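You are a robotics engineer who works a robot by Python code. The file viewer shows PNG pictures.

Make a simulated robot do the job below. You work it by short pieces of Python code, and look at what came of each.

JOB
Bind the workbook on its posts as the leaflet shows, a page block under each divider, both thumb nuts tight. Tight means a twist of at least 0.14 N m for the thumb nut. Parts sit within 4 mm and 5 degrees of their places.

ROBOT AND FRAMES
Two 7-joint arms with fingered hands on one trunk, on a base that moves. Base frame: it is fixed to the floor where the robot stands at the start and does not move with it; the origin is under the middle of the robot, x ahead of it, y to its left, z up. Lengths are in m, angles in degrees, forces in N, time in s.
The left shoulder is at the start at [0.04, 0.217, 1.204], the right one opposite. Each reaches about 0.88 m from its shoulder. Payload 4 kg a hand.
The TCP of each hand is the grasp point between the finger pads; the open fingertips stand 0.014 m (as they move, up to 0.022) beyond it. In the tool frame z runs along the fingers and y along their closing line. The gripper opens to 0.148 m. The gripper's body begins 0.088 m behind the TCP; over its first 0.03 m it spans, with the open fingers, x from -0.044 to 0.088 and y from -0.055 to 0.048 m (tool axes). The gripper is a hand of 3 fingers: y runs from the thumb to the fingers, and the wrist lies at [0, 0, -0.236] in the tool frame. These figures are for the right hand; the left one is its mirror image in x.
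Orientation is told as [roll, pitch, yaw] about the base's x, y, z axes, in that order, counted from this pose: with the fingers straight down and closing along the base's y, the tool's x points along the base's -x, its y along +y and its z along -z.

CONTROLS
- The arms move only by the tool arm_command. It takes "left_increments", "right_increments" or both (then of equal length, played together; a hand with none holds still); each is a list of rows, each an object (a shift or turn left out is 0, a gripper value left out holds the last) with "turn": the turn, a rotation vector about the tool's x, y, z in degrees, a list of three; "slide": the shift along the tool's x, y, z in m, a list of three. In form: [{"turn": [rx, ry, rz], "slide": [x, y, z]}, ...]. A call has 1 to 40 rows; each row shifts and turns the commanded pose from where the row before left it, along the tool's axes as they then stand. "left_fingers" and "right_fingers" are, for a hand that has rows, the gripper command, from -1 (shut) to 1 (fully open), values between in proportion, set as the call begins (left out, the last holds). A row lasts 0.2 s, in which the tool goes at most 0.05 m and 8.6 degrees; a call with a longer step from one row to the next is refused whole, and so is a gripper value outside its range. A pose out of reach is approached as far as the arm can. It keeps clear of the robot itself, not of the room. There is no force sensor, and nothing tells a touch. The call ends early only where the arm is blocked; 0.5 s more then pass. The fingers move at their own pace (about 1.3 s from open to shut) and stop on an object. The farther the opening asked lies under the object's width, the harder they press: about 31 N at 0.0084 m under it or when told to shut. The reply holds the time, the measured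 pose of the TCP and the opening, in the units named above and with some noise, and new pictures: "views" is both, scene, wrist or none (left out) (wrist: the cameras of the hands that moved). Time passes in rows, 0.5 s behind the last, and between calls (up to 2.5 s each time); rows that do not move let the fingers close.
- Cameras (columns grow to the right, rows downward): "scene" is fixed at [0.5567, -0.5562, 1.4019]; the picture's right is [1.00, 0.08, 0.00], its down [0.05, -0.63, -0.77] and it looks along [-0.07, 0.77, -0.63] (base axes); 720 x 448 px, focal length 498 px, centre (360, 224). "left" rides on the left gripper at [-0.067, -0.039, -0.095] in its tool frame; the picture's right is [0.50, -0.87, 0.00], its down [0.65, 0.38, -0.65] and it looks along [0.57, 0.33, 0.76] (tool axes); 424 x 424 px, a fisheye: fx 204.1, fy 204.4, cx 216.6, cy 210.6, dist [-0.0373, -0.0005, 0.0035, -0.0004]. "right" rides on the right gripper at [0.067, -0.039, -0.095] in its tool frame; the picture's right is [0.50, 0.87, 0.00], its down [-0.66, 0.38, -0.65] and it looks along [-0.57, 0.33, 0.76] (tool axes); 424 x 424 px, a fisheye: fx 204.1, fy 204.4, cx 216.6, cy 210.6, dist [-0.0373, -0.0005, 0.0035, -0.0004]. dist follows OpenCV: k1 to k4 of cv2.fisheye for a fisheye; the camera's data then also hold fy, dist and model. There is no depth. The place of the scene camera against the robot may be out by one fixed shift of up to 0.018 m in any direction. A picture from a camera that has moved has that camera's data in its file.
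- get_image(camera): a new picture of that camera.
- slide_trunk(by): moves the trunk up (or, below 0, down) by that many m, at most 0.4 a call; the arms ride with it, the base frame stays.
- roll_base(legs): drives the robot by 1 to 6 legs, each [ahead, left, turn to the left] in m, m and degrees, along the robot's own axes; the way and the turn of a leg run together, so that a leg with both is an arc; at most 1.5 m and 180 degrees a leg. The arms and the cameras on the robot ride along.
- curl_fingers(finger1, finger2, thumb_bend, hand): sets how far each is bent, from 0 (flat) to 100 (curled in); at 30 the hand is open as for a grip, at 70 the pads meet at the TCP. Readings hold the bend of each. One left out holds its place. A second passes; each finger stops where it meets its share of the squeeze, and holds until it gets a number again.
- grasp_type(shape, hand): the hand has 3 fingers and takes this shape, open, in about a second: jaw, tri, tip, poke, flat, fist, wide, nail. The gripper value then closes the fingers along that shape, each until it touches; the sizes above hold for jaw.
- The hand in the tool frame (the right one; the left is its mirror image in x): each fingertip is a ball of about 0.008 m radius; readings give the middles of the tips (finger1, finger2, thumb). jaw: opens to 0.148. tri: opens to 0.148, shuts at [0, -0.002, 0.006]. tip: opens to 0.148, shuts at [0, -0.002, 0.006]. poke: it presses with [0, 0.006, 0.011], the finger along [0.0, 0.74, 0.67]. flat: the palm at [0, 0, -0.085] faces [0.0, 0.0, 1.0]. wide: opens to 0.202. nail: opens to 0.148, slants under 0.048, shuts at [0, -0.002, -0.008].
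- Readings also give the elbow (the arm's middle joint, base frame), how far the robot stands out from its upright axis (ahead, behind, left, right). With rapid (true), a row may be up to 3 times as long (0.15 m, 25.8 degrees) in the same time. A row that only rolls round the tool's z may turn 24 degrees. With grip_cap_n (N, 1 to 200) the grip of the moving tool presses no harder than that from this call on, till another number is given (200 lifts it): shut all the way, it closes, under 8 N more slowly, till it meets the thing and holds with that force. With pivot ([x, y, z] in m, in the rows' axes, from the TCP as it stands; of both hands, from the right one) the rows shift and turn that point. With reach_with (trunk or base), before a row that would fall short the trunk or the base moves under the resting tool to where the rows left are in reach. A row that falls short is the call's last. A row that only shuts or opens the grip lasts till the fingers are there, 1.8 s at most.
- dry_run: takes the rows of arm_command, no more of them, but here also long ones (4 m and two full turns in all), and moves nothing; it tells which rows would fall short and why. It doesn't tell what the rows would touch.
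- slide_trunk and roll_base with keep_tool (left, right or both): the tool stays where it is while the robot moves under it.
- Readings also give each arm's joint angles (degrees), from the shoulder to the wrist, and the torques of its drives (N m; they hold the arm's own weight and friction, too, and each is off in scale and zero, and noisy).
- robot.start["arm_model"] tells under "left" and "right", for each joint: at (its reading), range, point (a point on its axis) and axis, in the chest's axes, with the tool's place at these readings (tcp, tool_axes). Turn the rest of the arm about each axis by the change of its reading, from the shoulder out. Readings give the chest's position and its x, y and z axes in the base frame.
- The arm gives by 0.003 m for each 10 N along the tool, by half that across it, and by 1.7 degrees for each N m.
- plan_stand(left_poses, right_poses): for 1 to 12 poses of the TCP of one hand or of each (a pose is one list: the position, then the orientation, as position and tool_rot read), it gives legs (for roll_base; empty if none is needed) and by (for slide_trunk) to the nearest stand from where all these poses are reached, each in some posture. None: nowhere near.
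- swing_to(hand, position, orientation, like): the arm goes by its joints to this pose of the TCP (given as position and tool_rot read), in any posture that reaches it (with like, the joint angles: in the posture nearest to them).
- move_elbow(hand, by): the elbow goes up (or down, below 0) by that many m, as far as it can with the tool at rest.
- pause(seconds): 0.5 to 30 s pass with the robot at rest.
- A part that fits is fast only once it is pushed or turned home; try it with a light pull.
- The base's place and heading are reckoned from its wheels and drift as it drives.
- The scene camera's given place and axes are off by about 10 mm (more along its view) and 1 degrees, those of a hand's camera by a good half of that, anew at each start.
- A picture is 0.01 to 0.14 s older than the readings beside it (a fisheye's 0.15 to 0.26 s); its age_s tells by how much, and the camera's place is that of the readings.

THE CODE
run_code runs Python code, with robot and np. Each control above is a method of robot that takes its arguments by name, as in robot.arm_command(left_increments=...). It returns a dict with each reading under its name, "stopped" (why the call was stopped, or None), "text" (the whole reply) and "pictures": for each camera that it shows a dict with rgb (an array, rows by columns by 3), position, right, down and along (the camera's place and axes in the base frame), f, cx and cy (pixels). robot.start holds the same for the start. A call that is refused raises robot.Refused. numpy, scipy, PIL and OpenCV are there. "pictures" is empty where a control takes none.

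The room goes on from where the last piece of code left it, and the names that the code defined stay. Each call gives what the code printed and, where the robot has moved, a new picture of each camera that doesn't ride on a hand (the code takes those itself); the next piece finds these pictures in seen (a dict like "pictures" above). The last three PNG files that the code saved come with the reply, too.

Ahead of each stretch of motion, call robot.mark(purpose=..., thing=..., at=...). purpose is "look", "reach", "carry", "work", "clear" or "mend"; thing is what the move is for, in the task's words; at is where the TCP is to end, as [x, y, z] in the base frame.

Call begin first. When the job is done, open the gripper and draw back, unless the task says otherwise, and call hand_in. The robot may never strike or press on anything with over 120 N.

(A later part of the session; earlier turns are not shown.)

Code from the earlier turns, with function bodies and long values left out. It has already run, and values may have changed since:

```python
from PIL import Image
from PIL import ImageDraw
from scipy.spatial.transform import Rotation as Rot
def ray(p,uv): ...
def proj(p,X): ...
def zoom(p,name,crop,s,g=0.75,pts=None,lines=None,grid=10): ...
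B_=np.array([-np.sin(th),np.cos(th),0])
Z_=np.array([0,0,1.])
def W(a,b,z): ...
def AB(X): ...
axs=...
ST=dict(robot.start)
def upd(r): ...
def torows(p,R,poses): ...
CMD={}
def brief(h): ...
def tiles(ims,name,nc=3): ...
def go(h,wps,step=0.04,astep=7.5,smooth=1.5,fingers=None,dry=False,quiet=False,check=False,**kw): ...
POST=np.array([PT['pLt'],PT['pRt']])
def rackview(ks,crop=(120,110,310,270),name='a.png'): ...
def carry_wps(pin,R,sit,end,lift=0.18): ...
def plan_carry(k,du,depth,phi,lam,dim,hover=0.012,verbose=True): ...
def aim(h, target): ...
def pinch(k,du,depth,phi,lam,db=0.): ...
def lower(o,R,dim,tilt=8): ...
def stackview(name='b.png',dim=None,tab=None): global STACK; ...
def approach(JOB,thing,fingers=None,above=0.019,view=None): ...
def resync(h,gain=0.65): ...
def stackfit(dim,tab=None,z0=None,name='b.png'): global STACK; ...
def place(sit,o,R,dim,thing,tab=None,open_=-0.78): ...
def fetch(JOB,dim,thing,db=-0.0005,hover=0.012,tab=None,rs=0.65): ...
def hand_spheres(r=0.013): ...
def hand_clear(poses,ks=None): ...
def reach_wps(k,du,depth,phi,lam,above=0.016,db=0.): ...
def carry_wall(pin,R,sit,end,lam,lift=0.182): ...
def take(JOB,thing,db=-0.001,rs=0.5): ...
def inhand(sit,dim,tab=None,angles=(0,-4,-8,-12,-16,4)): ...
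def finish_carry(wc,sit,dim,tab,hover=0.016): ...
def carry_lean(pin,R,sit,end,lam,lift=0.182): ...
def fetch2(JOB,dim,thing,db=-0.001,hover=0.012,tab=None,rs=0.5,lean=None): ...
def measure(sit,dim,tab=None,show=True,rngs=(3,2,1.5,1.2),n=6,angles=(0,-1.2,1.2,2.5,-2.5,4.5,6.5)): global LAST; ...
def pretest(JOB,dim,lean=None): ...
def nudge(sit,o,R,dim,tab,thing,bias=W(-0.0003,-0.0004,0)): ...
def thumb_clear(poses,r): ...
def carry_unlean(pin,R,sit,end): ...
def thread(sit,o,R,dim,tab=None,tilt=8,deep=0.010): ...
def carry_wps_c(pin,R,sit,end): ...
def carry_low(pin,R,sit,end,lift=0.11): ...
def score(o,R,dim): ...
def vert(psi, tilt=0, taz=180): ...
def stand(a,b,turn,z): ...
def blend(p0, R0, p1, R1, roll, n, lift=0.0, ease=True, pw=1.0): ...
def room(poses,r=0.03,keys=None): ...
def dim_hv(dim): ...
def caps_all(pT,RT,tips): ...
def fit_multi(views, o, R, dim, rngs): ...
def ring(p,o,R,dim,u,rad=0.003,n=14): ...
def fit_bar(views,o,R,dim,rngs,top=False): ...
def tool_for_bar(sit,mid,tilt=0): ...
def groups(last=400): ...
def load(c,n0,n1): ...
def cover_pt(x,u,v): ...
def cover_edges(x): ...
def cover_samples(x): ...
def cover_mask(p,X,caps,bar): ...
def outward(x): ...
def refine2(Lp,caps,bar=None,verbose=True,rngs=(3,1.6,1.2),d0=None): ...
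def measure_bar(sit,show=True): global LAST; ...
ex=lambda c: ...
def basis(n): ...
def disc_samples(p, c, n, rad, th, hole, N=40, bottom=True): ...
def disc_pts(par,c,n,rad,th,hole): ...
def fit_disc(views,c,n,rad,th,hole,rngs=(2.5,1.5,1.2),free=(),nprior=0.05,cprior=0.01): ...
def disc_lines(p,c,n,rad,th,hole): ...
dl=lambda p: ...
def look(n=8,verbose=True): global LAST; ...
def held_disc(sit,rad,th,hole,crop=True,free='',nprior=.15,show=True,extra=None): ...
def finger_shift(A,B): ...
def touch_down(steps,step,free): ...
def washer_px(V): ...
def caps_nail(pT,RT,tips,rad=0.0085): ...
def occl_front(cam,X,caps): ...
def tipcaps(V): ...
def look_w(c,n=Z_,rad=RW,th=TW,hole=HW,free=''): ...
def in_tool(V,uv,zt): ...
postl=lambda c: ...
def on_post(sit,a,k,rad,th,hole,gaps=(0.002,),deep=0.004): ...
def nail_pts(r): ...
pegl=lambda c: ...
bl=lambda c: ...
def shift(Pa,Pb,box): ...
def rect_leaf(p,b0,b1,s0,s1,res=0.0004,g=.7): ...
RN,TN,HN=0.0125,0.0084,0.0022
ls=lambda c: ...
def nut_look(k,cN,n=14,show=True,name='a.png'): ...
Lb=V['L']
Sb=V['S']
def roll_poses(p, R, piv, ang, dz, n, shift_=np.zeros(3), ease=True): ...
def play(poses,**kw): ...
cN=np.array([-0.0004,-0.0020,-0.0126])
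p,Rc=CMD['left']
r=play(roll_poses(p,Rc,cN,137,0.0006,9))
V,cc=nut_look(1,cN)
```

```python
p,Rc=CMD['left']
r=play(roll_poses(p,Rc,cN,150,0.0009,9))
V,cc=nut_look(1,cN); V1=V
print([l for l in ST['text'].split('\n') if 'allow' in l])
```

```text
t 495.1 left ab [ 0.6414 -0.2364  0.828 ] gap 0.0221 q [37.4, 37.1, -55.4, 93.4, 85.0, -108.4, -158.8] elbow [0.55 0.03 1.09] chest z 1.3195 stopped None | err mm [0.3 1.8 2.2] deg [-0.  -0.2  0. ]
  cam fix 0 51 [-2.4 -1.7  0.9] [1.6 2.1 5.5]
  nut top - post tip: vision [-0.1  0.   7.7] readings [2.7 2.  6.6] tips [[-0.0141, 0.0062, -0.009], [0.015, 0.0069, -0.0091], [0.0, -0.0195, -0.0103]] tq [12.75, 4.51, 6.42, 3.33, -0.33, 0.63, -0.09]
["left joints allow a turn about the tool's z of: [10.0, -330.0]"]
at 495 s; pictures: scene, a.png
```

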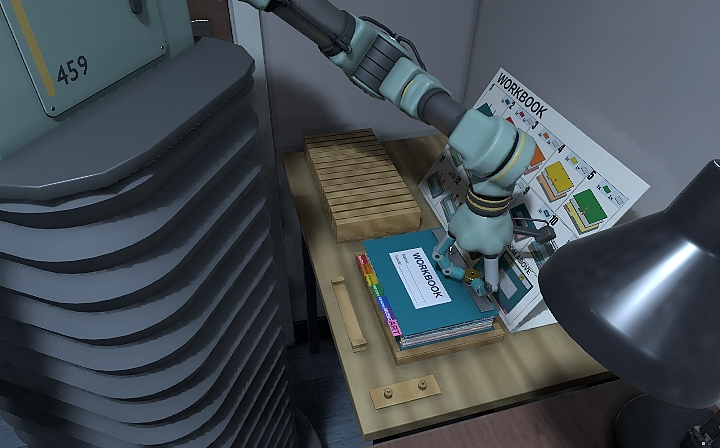

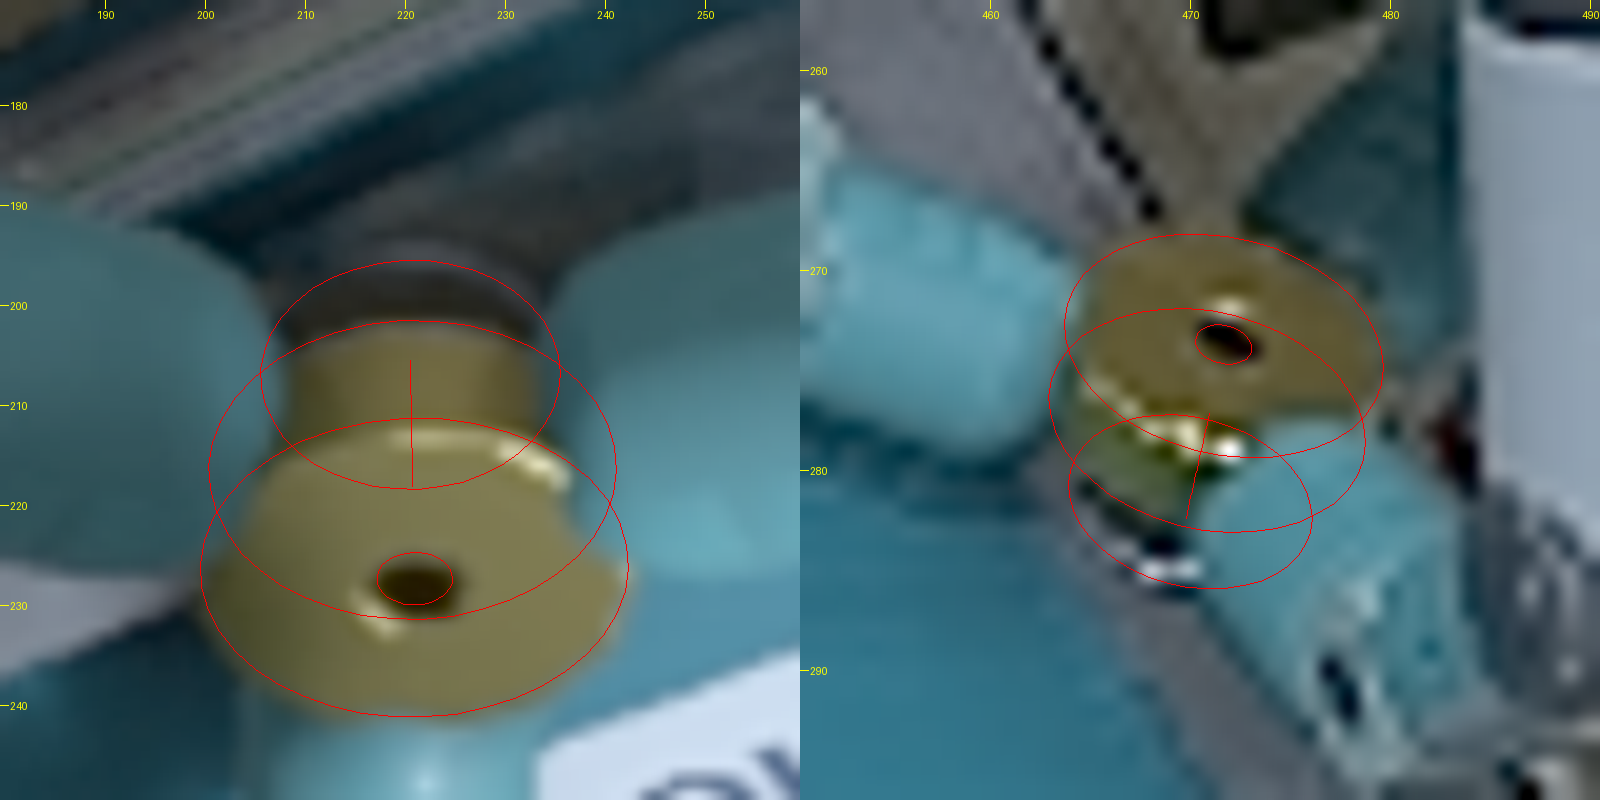

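```python
p,Rc=CMD['left']; Lb=V['L']; Sb=V['S']
go('left',[(p+Z_*0.004,Rc)],step=0.002,smooth=0)
V,cc=nut_look(1,cN)
print('nut in hand',shift(Lb,V['L'],(210,219,232,236)),'world in hand cam',shift(Lb,V['L'],(185,168,225,190)),'nut in scene',shift(Sb,V['S'],(467,270,477,277)),'hand in scene',shift(Sb,V['S'],(478,225,505,255)))
```

```text
t 495.7 left ab [ 0.6419 -0.2368  0.8286] gap 0.0214 q [37.5, 37.2, -55.5, 93.8, 85.3, -108.6, -158.5] elbow [0.55 0.03 1.09] chest z 1.3198 stopped None | err mm [ 0.8  1.4 -1.2] deg [ 0.1 -0.2  0. ]
  cam fix 0 52 [-2.  -1.   0.3] [-1.  -0.1  0.9]
  nut top - post tip: vision [0.4 0.5 8.4] readings [2.4 1.6 8.1] tips [[-0.0141, 0.0062, -0.009], [0.015, 0.0069, -0.0091], [0.0002, -0.0204, -0.0093]] tq [13.95, 5.18, 7.29, 4.19, -0.11, 0.34, -0.03]
nut in hand [ 0.24 -0.69  0.97] world in hand cam [-3.82  1.72  0.97] nut in scene [-0.   -0.01  0.99] hand in scene [ 0.14 -0.45  1.  ]
at 496 s; pictures: scene, a.png
```

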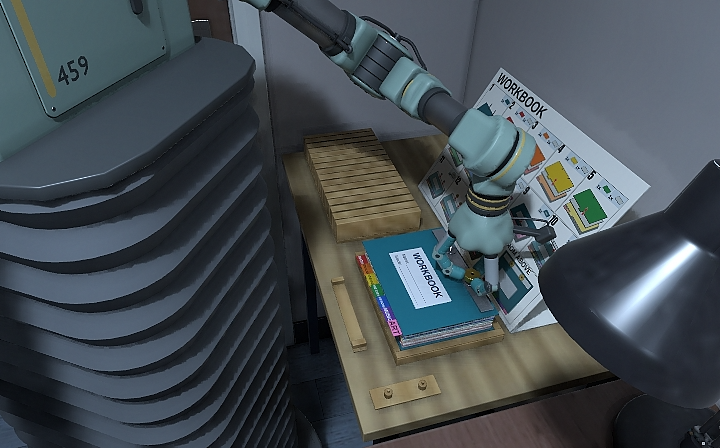

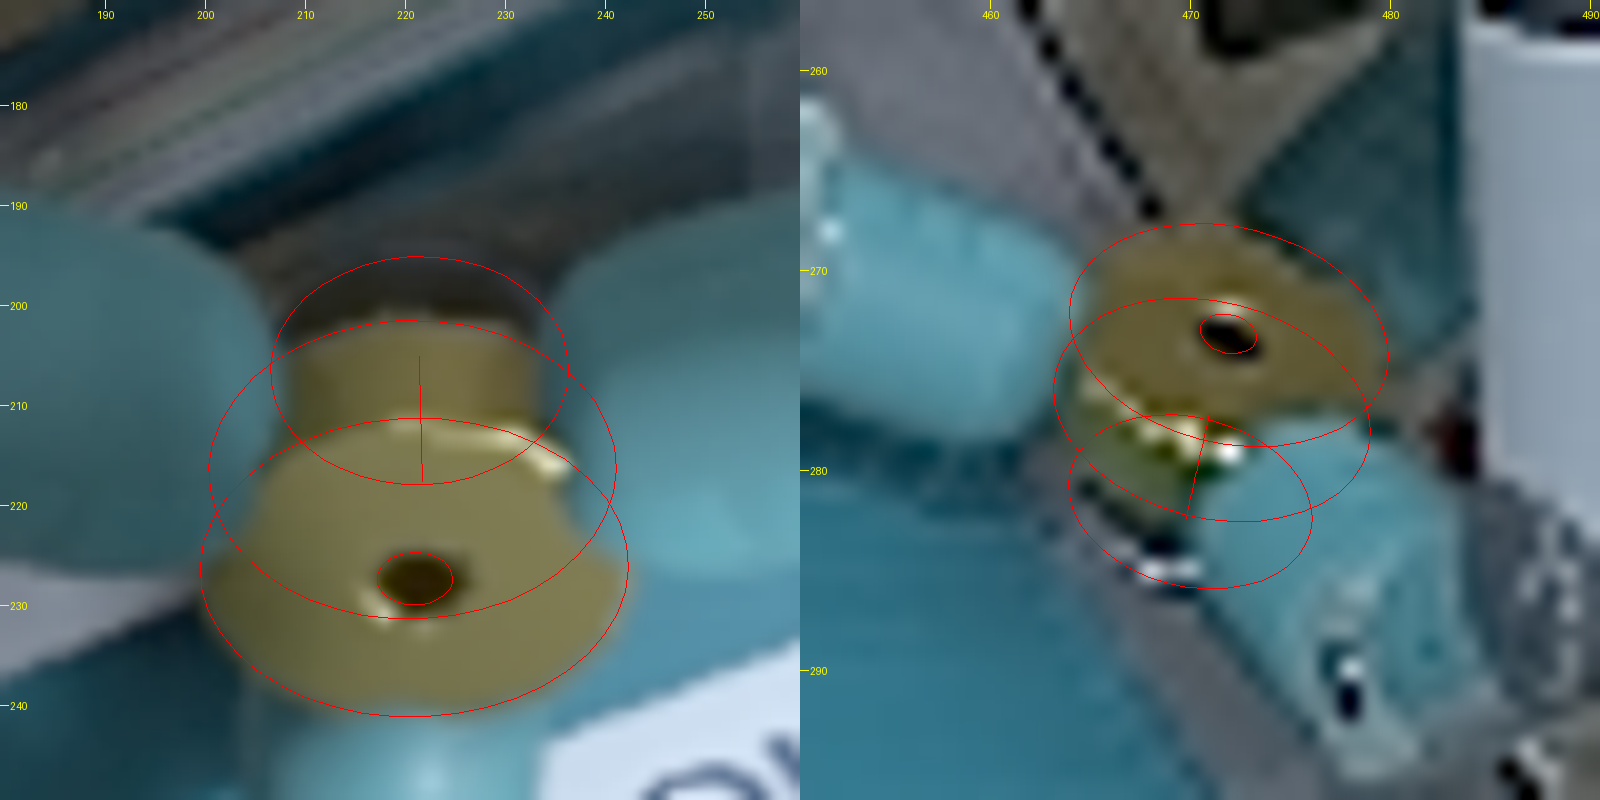

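```python
p,Rc=CMD['left']; AX=p+Rc@cN; AX[2]=0; print(AB(AX))
def psi_of(R): y=AB(R[:,1]); return np.degrees(np.arctan2(y[1],y[0]))
def wind_back(ax,z,ang,opening=-0.53,n=None):
    p,R=CMD['left']; n=n or int(np.ceil(ang/23.5+0.9)); tgt=np.array([ax[0],ax[1],z])
    poses=[(p,R)]+roll_poses(p,R,np.zeros(3),-ang,0,n,shift_=tgt-p)
    return play(poses,left_fingers=opening)
def stroke(ang,dz,cap,n=None,wait=2):
    p,R=CMD['left']; n=n or int(np.ceil(ang/23.5+0.9))
    return play([(p,R)]*wait+roll_poses(p,R,np.zeros(3),ang,dz,n),left_fingers=-1.0,grip_cap_n=cap)
Sprev=V['S']
r=wind_back(AX,0.8283,322)
V=look(10); print(psi_of(CMD['left'][1]),[l for l in ST['text'].split('\n') if 'allow' in l])
c=POST[1]+Z_*0.0087
a,s=fit_disc([(V['pc'],1,tipcaps(V))],c,Z_,RN,TN,HN,rngs=(3,2,1.5,1.2),free='',nprior=.003,cprior=.003); print((AB(a[0]-POST[1])*1000).round(1),s,'in tool',(V['RF'].T@(a[0]-V['pF'])*1000).round(1),proj(V['pc'],a[0]).round(1))
tiles([zoom(V['pc'],None,(170,175,270,260),9,.6,lines=disc_lines(V['pc'],*a)),zoom(V['ps'],None,(450,255,495,295),19,.7)],'a.png',2)
```

```text
[ 0.6415 -0.2402  0.    ]
t 500.4 left ab [ 0.6418 -0.2378  0.8282] gap 0.0336 q [30.7, 31.8, -42.1, 93.0, 83.4, -118.8, 161.9] elbow [0.52 0.02 1.06] chest z 1.3203 stopped None | err mm [ 0.3  2.4 -0.1] deg [-0.1  0.2  0. ]
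  cam fix 0 39 [-2.   0.2 -0.9] [-0.1 -0.4  0.4]
52.0 ["left joints allow a turn about the tool's z of: [330.0, -10.0]"]
[0.7 0.7 9.5] [(64, 0.8)] in tool [ -1.7  -0.3 -14.4] [217.4 229.4]
at 500 s; pictures: scene, a.png
```

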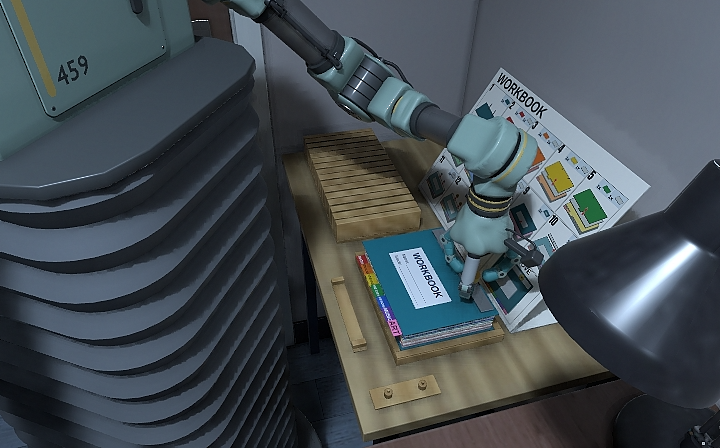

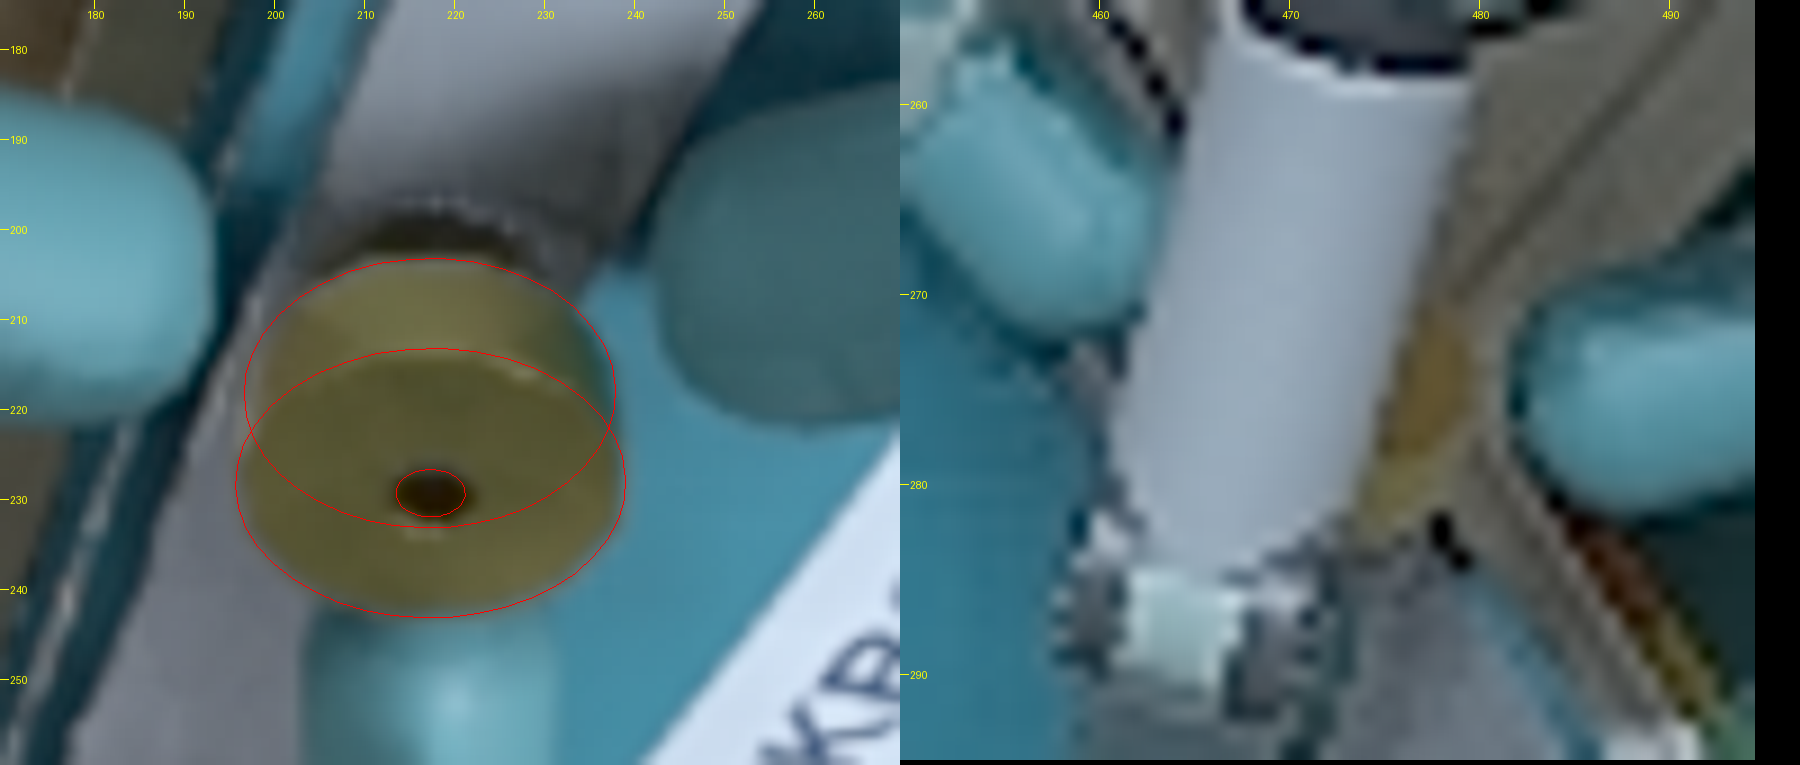

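```python
def nut_state(k,n=12,name=None):
    V=look(n,False); best=None
    for dz in (0,):
        c=V['pF']+V['RF']@np.array([0,0,-.012]); c0=POST[k].copy(); c0[2]=c[2]
        a,s=fit_disc([(V['pc'],1,tipcaps(V))],c,Z_,RN,TN,HN,rngs=(3,2,1.5,1.2),free='',nprior=.003,cprior=.003)
    uv=proj(V['pc'],a[0])
    # height from the hole's ray meeting the post's axis, in both cameras
    def zax(p,uv):
        d=ray(p,np.array(uv,float)); e=(POST[k]-p['position'])[:2]; t=(e@d[:2])/(d[:2]@d[:2]); return (p['position']+d*t)[2]
    g=np.asarray(V['ps']['rgb'],float).sum(2); u=proj(V['ps'],c0).round().astype(int); w=g[u[1]-3:u[1]+4,u[0]-3:u[0]+4]; m=np.clip(np.median(w)*0.8-w,0,None)
    yy,xx=np.mgrid[u[1]-3:u[1]+4,u[0]-3:u[0]+4]; us=np.array([(xx*m).sum(),(yy*m).sum()])/(m.sum()+1e-9)
    print('  hole px',uv.round(1),'top by hand cam',round(zax(V['pc'],uv),4),'| scene px',us.round(2),round(zax(V['ps'],us),4),'| TCP z',round(V['pF'][2],4),round(V['pT'][2],4),'cmd',round(CMD['left'][0][2],4),'tips',ST['left_fingertips'],'tq',ST['left_joint torques'])
    if name: tiles([zoom(V['pc'],None,(170,175,270,260),9,.6,lines=disc_lines(V['pc'],*a)),zoom(V['ps'],None,(u[0]-22,u[1]-18,u[0]+23,u[1]+22),19,.7)],name,2)
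    return V
r=stroke(326,0.0006,8)
V=nut_state(1,name='a.png')
print('nut in scene',shift(Sprev,V['S'],(467,270,477,277)))
```

```text
t 505.2 left ab [ 0.6423 -0.2381  0.8268] gap 0.0215 q [38.4, 37.2, -56.8, 93.3, 85.4, -107.8, -162.6] elbow [0.55 0.03 1.09] chest z 1.3196 stopped None | err mm [ 0.8  2.1 -0.9] deg [ 0.3  -0.02  0.  ]
  hole px [218.1 228.6] top by hand cam 0.8406 | scene px [471.79 273.59] 0.8405 | TCP z 0.8274 0.8275 cmd 0.8277 tips [[-0.0155, 0.0087, -0.0084], [0.0143, 0.0095, -0.0091], [0.0003, -0.0186, -0.009]] tq [15.17, 5.67, 8.39, 4.13, -0.71, 0.43, -0.11]
nut in scene [-0.02 -0.04  0.89]
at 505 s; pictures: scene, a.png
```

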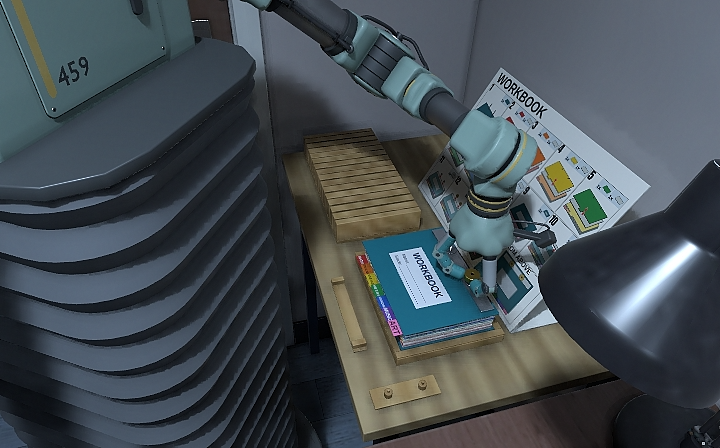

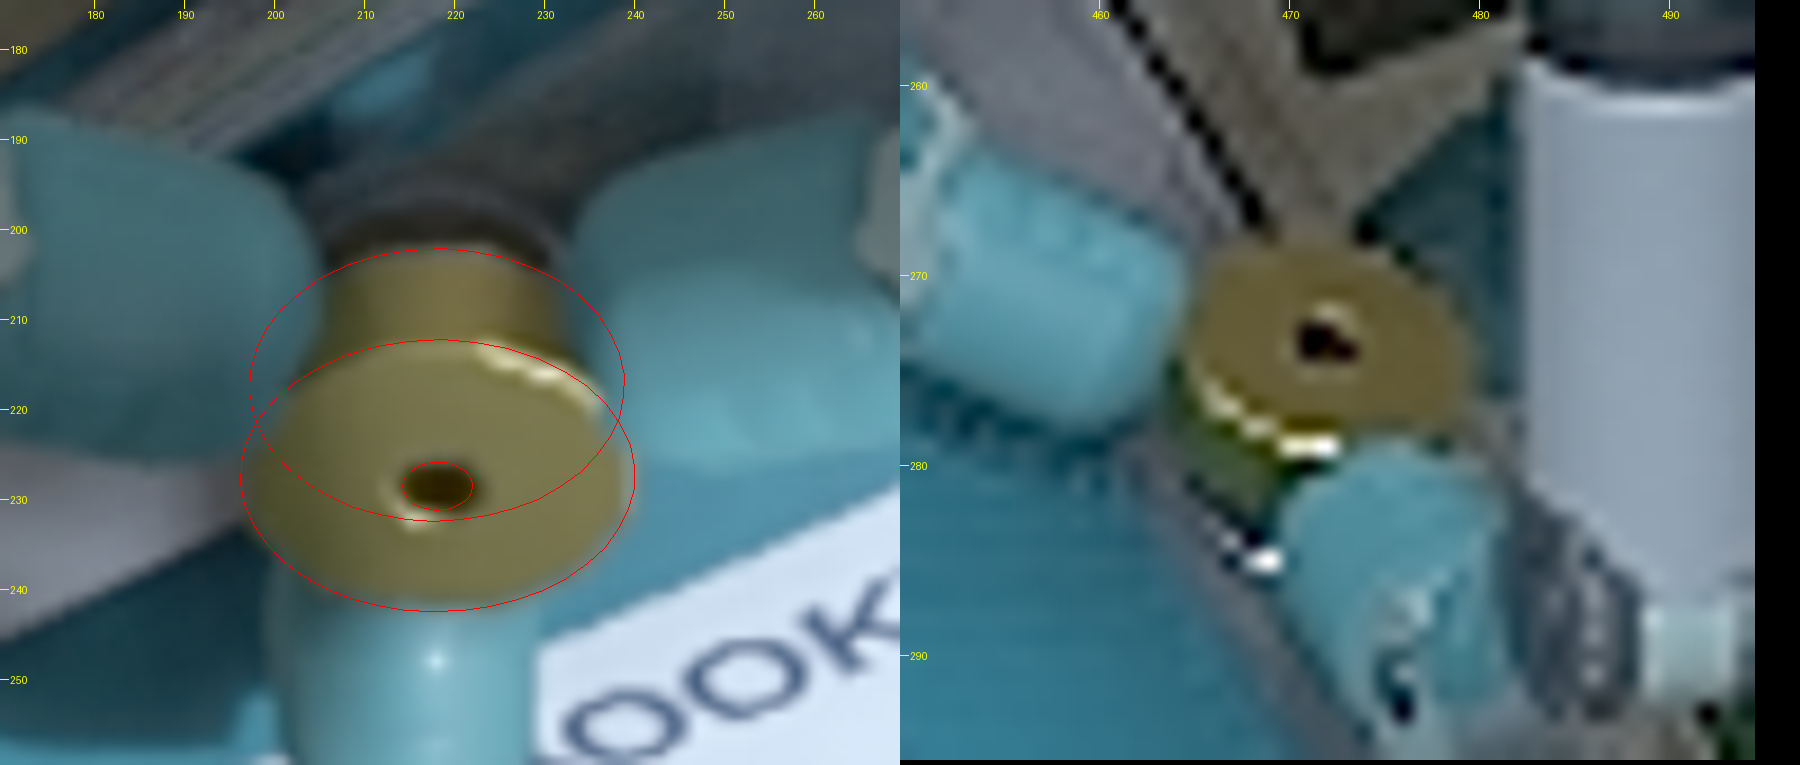

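```python
VW0=dict(LASTW) if 'LASTW' in globals() else None
Ve=[V]
r=wind_back(AX-B_*0.0006,0.8275,326)
Vw=[nut_state(1,name='b.png')]
r=stroke(326,0.0010,8)
V=nut_state(1,name='a.png'); Ve.append(V)
print('nut in scene',shift(Ve[0]['S'],V['S'],(467,270,477,277)))
```

```text
t 509.9 left ab [ 0.6427 -0.2386  0.8294] gap 0.0343 q [30.5, 31.5, -41.3, 93.2, 83.5, -119.6, 161.6] elbow [0.52 0.02 1.06] chest z 1.3197 stopped None | err mm [1.2 2.2 1.9] deg [-0.03  0.28 -0.1 ]
  hole px [217.8 228.1] top by hand cam 0.841 | scene px [475.  275.5] 0.8381 | TCP z 0.8289 0.8294 cmd 0.8275 tips [[-0.0212, 0.012, -0.0074], [0.0219, 0.0119, -0.0079], [-0.0002, -0.0251, -0.0088]] tq [12.52, 4.89, 6.66, 4.29, -0.29, 0.11, 0.0]
t 514.4 left ab [ 0.6423 -0.2382  0.8272] gap 0.0224 q [38.4, 37.2, -56.8, 93.0, 85.4, -107.5, -163.0] elbow [0.55 0.03 1.09] chest z 1.32 stopped None | err mm [0.8 2.6 0.7] deg [ 0.1  -0.01 -0.1 ]
  hole px [217.5 228.4] top by hand cam 0.8396 | scene px [471.85 274.03] 0.8396 | TCP z 0.8265 0.8267 cmd 0.8265 tips [[-0.0149, 0.0088, -0.0092], [0.0161, 0.0092, -0.0078], [-0.0005, -0.0192, -0.009]] tq [15.11, 4.55, 7.94, 3.58, -0.56, 0.24, -0.09]
Traceback (most recent call last):
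  File "code220", line 7, in <module>
    print('nut in scene',shift(Ve[0]['S'],V['S'],(467,270,477,277)))
                         ~~~~~^^^^^^^^^^^^^^^^^^^^^^^^^^^^^^^^^^^^^
  File "code190", line 9, in shift
    cc,w=cv2.findTransformECC(A[y0:y1,x0:x1].copy(),B,w,cv2.MOTION_TRANSLATION,(3,100,1e-6),None,1)
         ~~~~~~~~~~~~~~~~~~~~^^^^^^^^^^^^^^^^^^^^^^^^^^^^^^^^^^^^^^^^^^^^^^^^^^^^^^^^^^^^^^^^^^^^^^
cv2.error: OpenCV(4.12.0) /io/opencv/modules/video/src/ecc.cpp:589: error: (-7:Iterations do not converge) The algorithm stopped before its convergence. The correlation is going to be minimized. Images may be uncorrelated or non-overlapped in function 'findTransformECC'
at 514 s; pictures: scene, b.png, a.png
```

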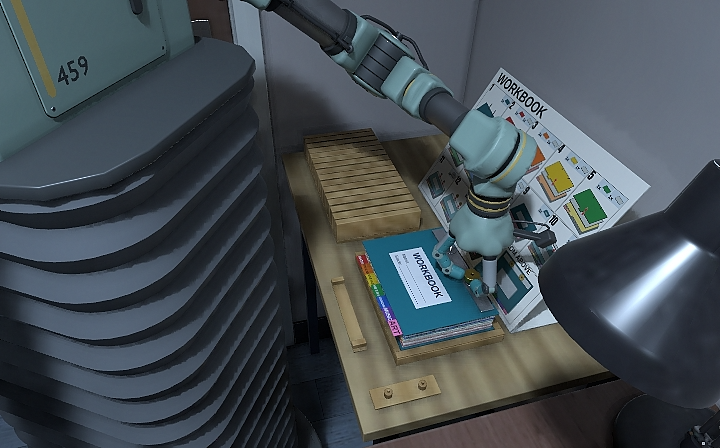

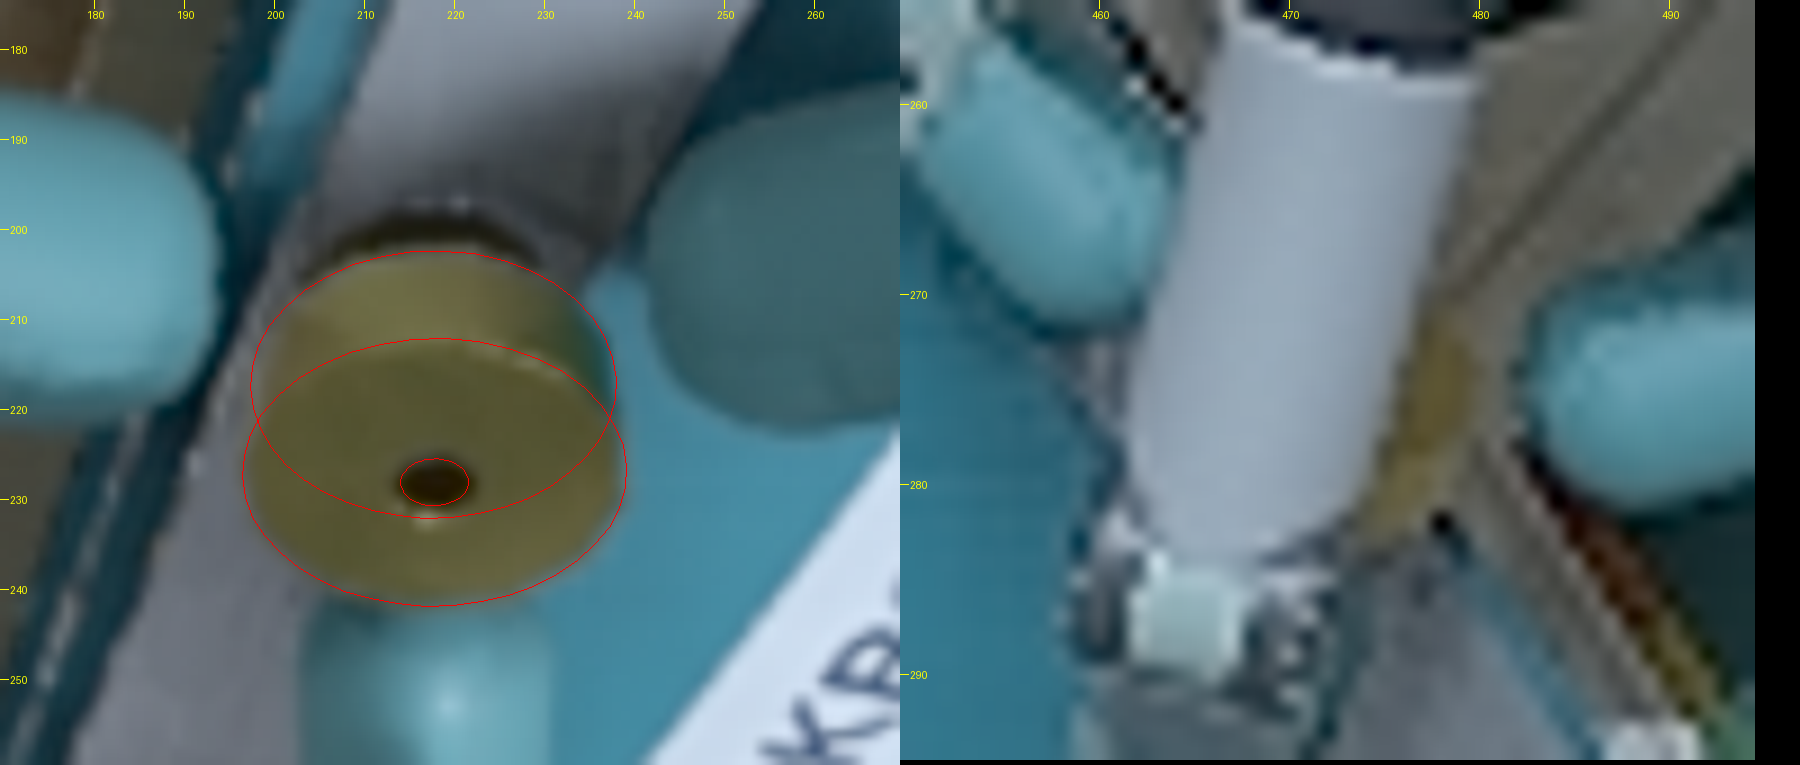

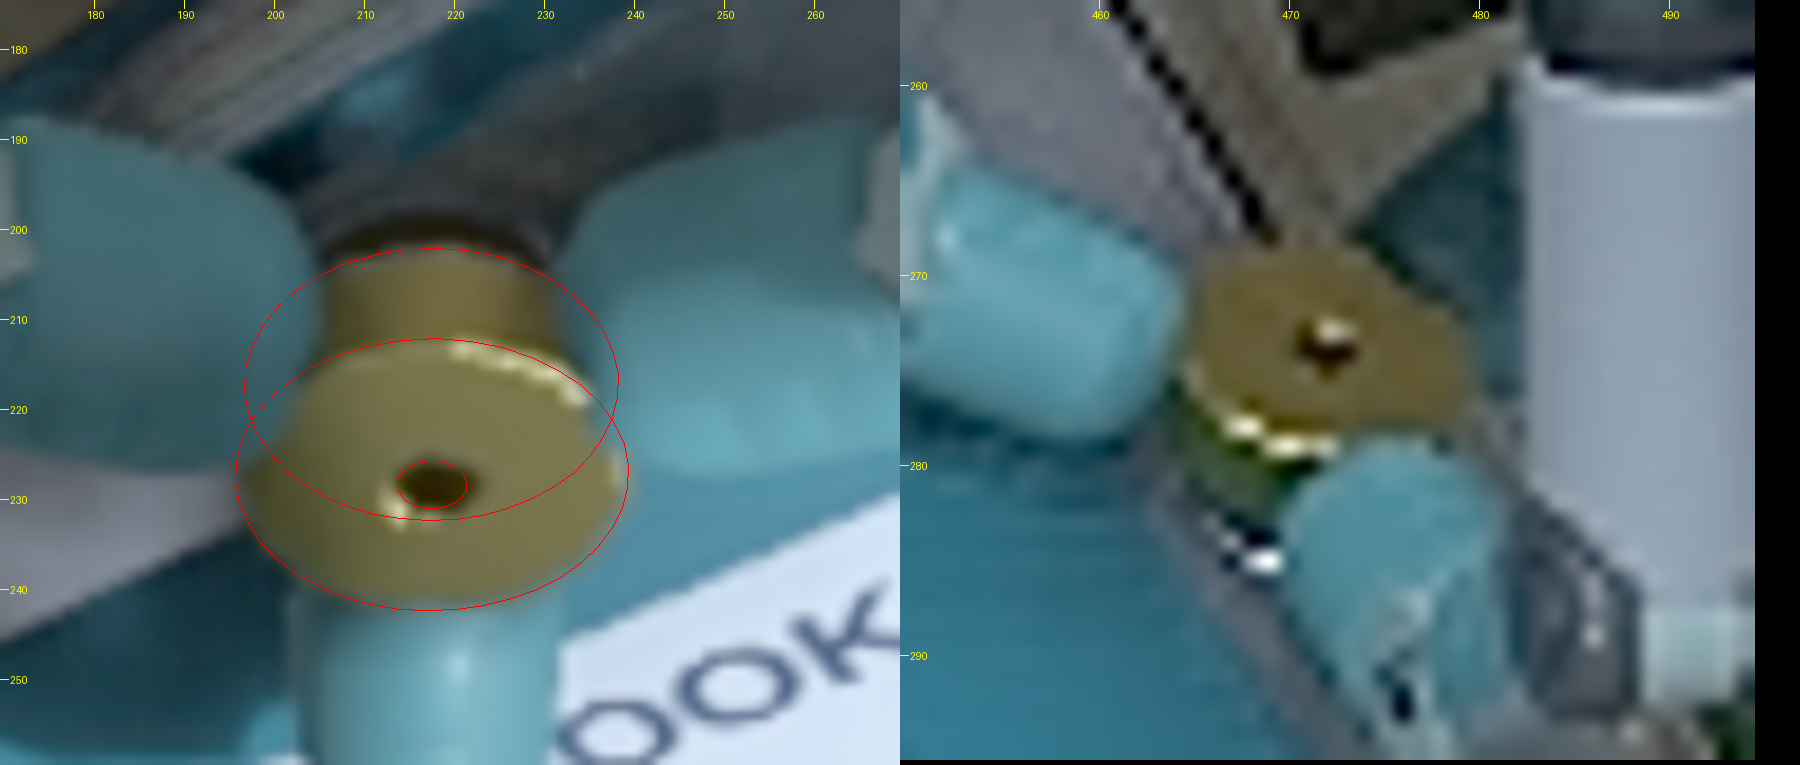

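```python
def cycle(ax,top,k,cap=5,zmin=0.8222,name='a.png'):
    z=max(top-0.0128,zmin)
    wind_back(ax,z,326)
    stroke(326,min(0.0008,z-zmin),cap,wait=3)
    V=nut_state(k,name=name)
    return V,ST['left_joint torques'][6]
top=0.8396; AX1=AX-B_*0.0006
for i in range(3):
    V,tq=cycle(AX1,top,1); top-=0.0008; Ve.append(V)
    if tq<-0.17: print('resistance'); break
tiles([zoom(v['pc'],None,(190,185,246,248),6,.6) for v in Ve],'b.png',5)
```

```text
t 519.1 left ab [ 0.6431 -0.2396  0.8276] gap 0.0339 q [30.5, 31.4, -41.5, 92.7, 83.3, -119.3, 161.6] elbow [0.52 0.02 1.05] chest z 1.3203 stopped None | err mm [1.6 1.2 0.8] deg [0.04 0.22 0.  ]
t 524.0 left ab [ 0.6423 -0.2396  0.8264] gap 0.0226 q [38.1, 36.7, -56.3, 92.5, 85.2, -107.9, -162.9] elbow [0.55 0.03 1.09] chest z 1.3201 stopped None | err mm [0.8 1.2 0.4] deg [0.21 0.09 0.2 ]
  hole px [216.7 229.5] top by hand cam 0.8389 | scene px [471.53 274.74] 0.838 | TCP z 0.8261 0.826 cmd 0.826 tips [[-0.0149, 0.0092, -0.0098], [0.0161, 0.0101, -0.0078], [0.0013, -0.0188, -0.0087]] tq [14.38, 5.12, 7.75, 3.57, -0.65, 0.18, -0.1]
t 528.7 left ab [ 0.6426 -0.2386  0.8262] gap 0.0338 q [30.0, 31.3, -41.1, 92.7, 82.7, -118.9, 161.1] elbow [0.52 0.02 1.06] chest z 1.3204 stopped None | err mm [1.1 2.2 0.2] deg [0.06 0.08 0.  ]
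t 533.4 left ab [ 0.6424 -0.2382  0.8243] gap 0.0221 q [38.1, 37.0, -56.9, 92.6, 84.9, -107.1, -163.3] elbow [0.55 0.03 1.09] chest z 1.3189 stopped None | err mm [ 0.9  2.6 -0.9] deg [ 0.1  -0.01  0.  ]
  hole px [217.  230.5] top by hand cam 0.8386 | scene px [471.67 275.61] 0.8362 | TCP z 0.8238 0.8244 cmd 0.8252 tips [[-0.0161, 0.0104, -0.0087], [0.016, 0.0074, -0.0078], [-0.001, -0.0196, -0.0101]] tq [14.53, 6.54, 8.09, 3.39, -0.74, 0.15, -0.16]
t 538.1 left ab [ 0.6419 -0.238   0.8234] gap 0.0339 q [30.0, 31.1, -40.9, 92.7, 83.0, -119.5, 161.2] elbow [0.52 0.02 1.05] chest z 1.3184 stopped None | err mm [ 0.4  2.8 -1.8] deg [0.04 0.22 0.  ]
t 542.8 left ab [ 0.6417 -0.2387  0.824 ] gap 0.0226 q [38.3, 37.0, -57.0, 92.4, 85.0, -107.0, -163.3] elbow [0.55 0.03 1.09] chest z 1.3188 stopped None | err mm [ 0.2  2.1 -0.4] deg [ 0.21  0.09 -0.  ]
  hole px [216.6 231.3] top by hand cam 0.8385 | scene px [471.73 275.47] 0.8365 | TCP z 0.823 0.823 cmd 0.8244 tips [[-0.0163, 0.009, -0.0097], [0.0167, 0.0082, -0.0085], [0.0009, -0.0192, -0.0073]] tq [14.87, 5.13, 7.77, 3.52, -0.59, 0.03, -0.16]
at 543 s; pictures: scene, a.png, b.png
```

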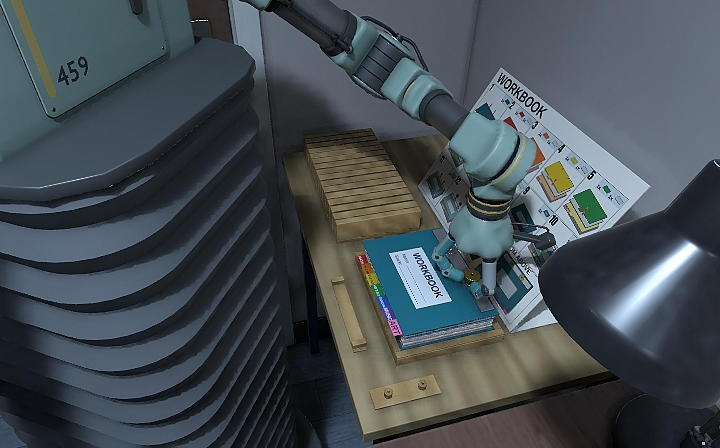

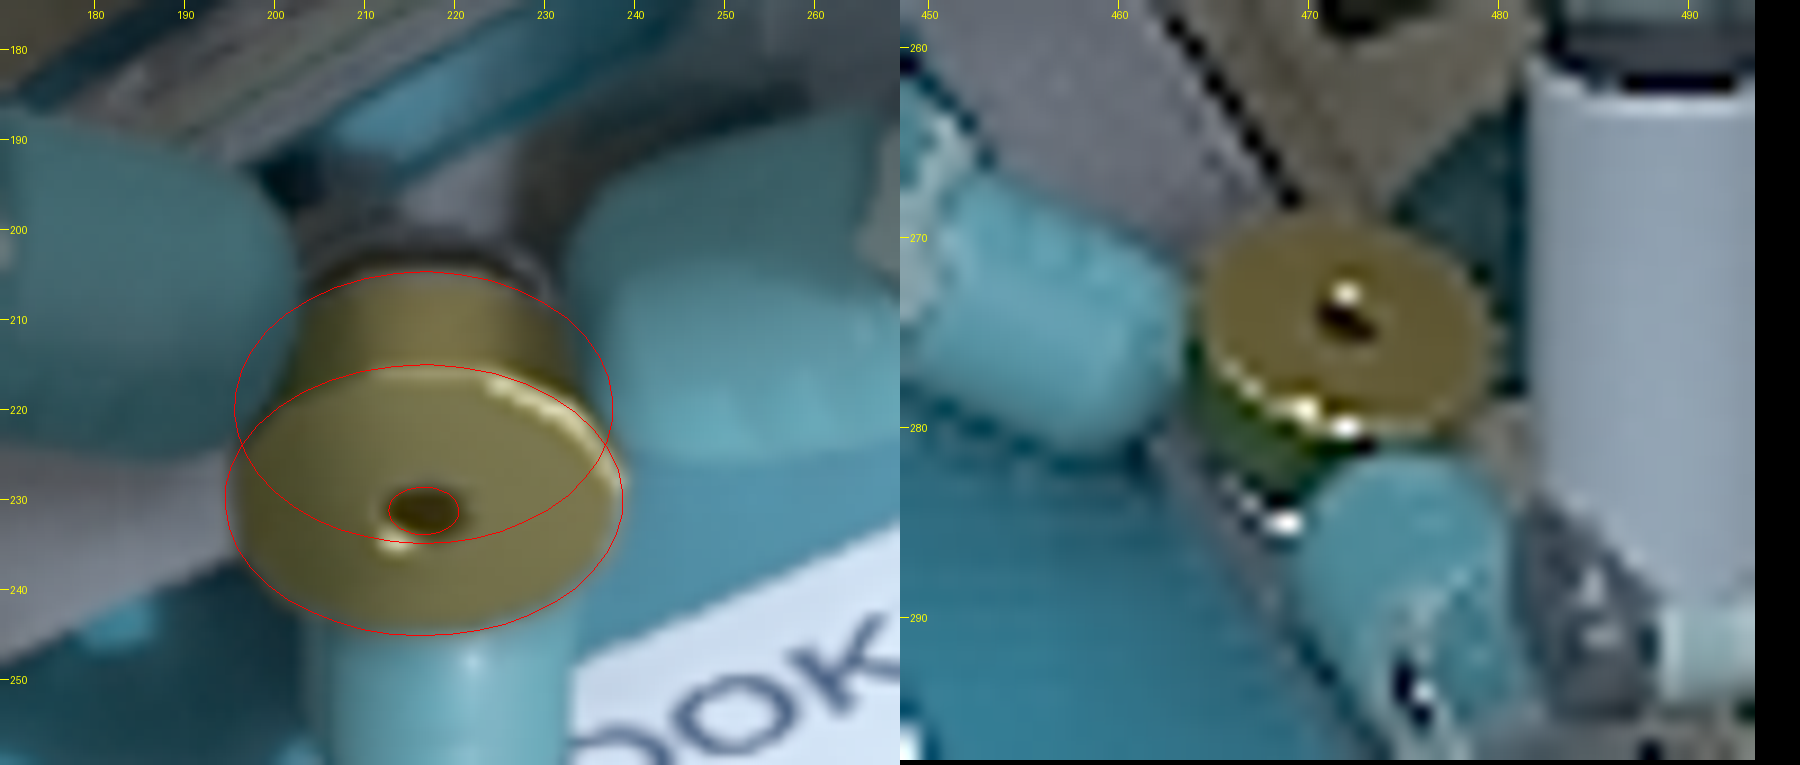

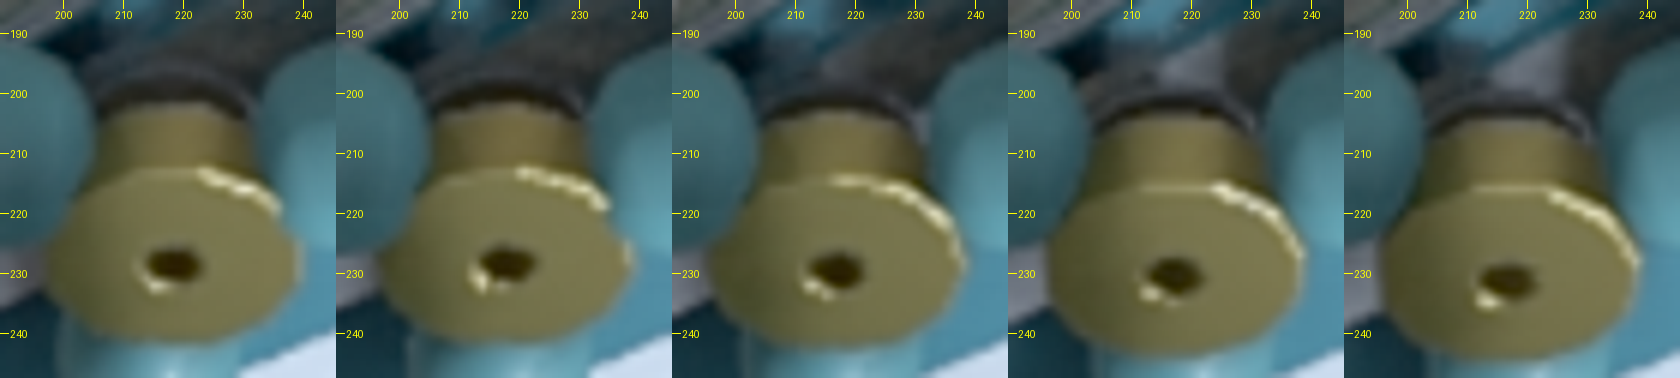

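```python
import matplotlib; matplotlib.use('Agg'); import matplotlib.pyplot as plt
from scipy import ndimage as ndi
def holec(v):
    g=np.asarray(v['pc']['rgb'],float).sum(2); w=g[221:239,208:228]; m=np.clip(np.median(w)*0.75-w,0,None); yy,xx=np.mgrid[221:239,208:228]
    return np.array([(xx*m).sum(),(yy*m).sum()])/m.sum()
fig,axs=plt.subplots(1,2,figsize=(17,7))
for i,v in enumerate([V1]+Ve):
    h=holec(v); dv=np.arange(-42,18,0.1); im=np.asarray(v['pc']['rgb'],float)
    pr_=lambda ch:np.mean([ndi.map_coordinates(im[...,ch],[h[1]+dv+0.018*du**2,np.full_like(dv,h[0]+du)],order=3) for du in range(-5,6)],0)
    axs[0].plot(dv,pr_(1),label=str(i)); axs[1].plot(dv,pr_(2),label=str(i)); print(i,h.round(2))
for a_ in axs: a_.grid(); a_.legend(); a_.set_xlim(-40,-20); a_.set_ylim(0,70); a_.set_xticks(range(-40,-19))
plt.tight_layout(); plt.savefig('a.png',dpi=100)
tiles([zoom(v['ps'],None,(458,264,486,292),11,.7,grid=5) for v in [V1]+Ve],'b.png',3)
```

```text
Traceback (most recent call last):
  File "code222", line 1, in <module>
    import matplotlib; matplotlib.use('Agg'); import matplotlib.pyplot as plt
    ^^^^^^^^^^^^^^^^^
ModuleNotFoundError: No module named 'matplotlib'
at 543 s; pictures: none, as the robot has not moved
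```

```python
from scipy import ndimage as ndi
def holec(v):
    g=np.asarray(v['pc']['rgb'],float).sum(2); w=g[219:239,208:228]; m=np.clip(np.median(w)*0.75-w,0,None); yy,xx=np.mgrid[219:239,208:228]
    return np.array([(xx*m).sum(),(yy*m).sum()])/m.sum()
def prof(v,ch,dv):
    h=holec(v); im=np.asarray(v['pc']['rgb'],float)
    return np.mean([ndi.map_coordinates(im[...,ch],[h[1]+dv+0.018*du**2,np.full_like(dv,h[0]+du)],order=3) for du in range(-5,6)],0)
def plotp(vs,name):
    im=Image.new('RGB',(1700,700),'white'); d=ImageDraw.Draw(im); dv=np.arange(-40,-20,0.1); cols=['black','red','orange','green','blue','magenta','cyan','brown','gray','olive']
    for j,ch in enumerate((1,2)):
        for x in range(-40,-19): X=30+j*850+(x+40)*40; d.line([X,0,X,680],fill=(220,220,220)); d.text((X-8,685),str(x),fill='black')
        for i,v in enumerate(vs): d.line([(30+j*850+(x+40)*40,680-y*10) for x,y in zip(dv,prof(v,ch,dv))],fill=cols[i%10],width=2)
    im.save(name)
print([holec(v).round(2).tolist() for v in [V1]+Ve]); plotp([V1]+Ve,'a.png')
tiles([zoom(v['ps'],None,(458,264,486,292),16,.7,grid=5) for v in [V1]+Ve],'b.png',3)
```

```text
[[220.36, 228.86], [218.47, 228.84], [217.96, 228.67], [216.75, 229.89], [216.53, 230.85], [215.87, 231.86]]
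at 543 s; pictures: a.png, b.png
```

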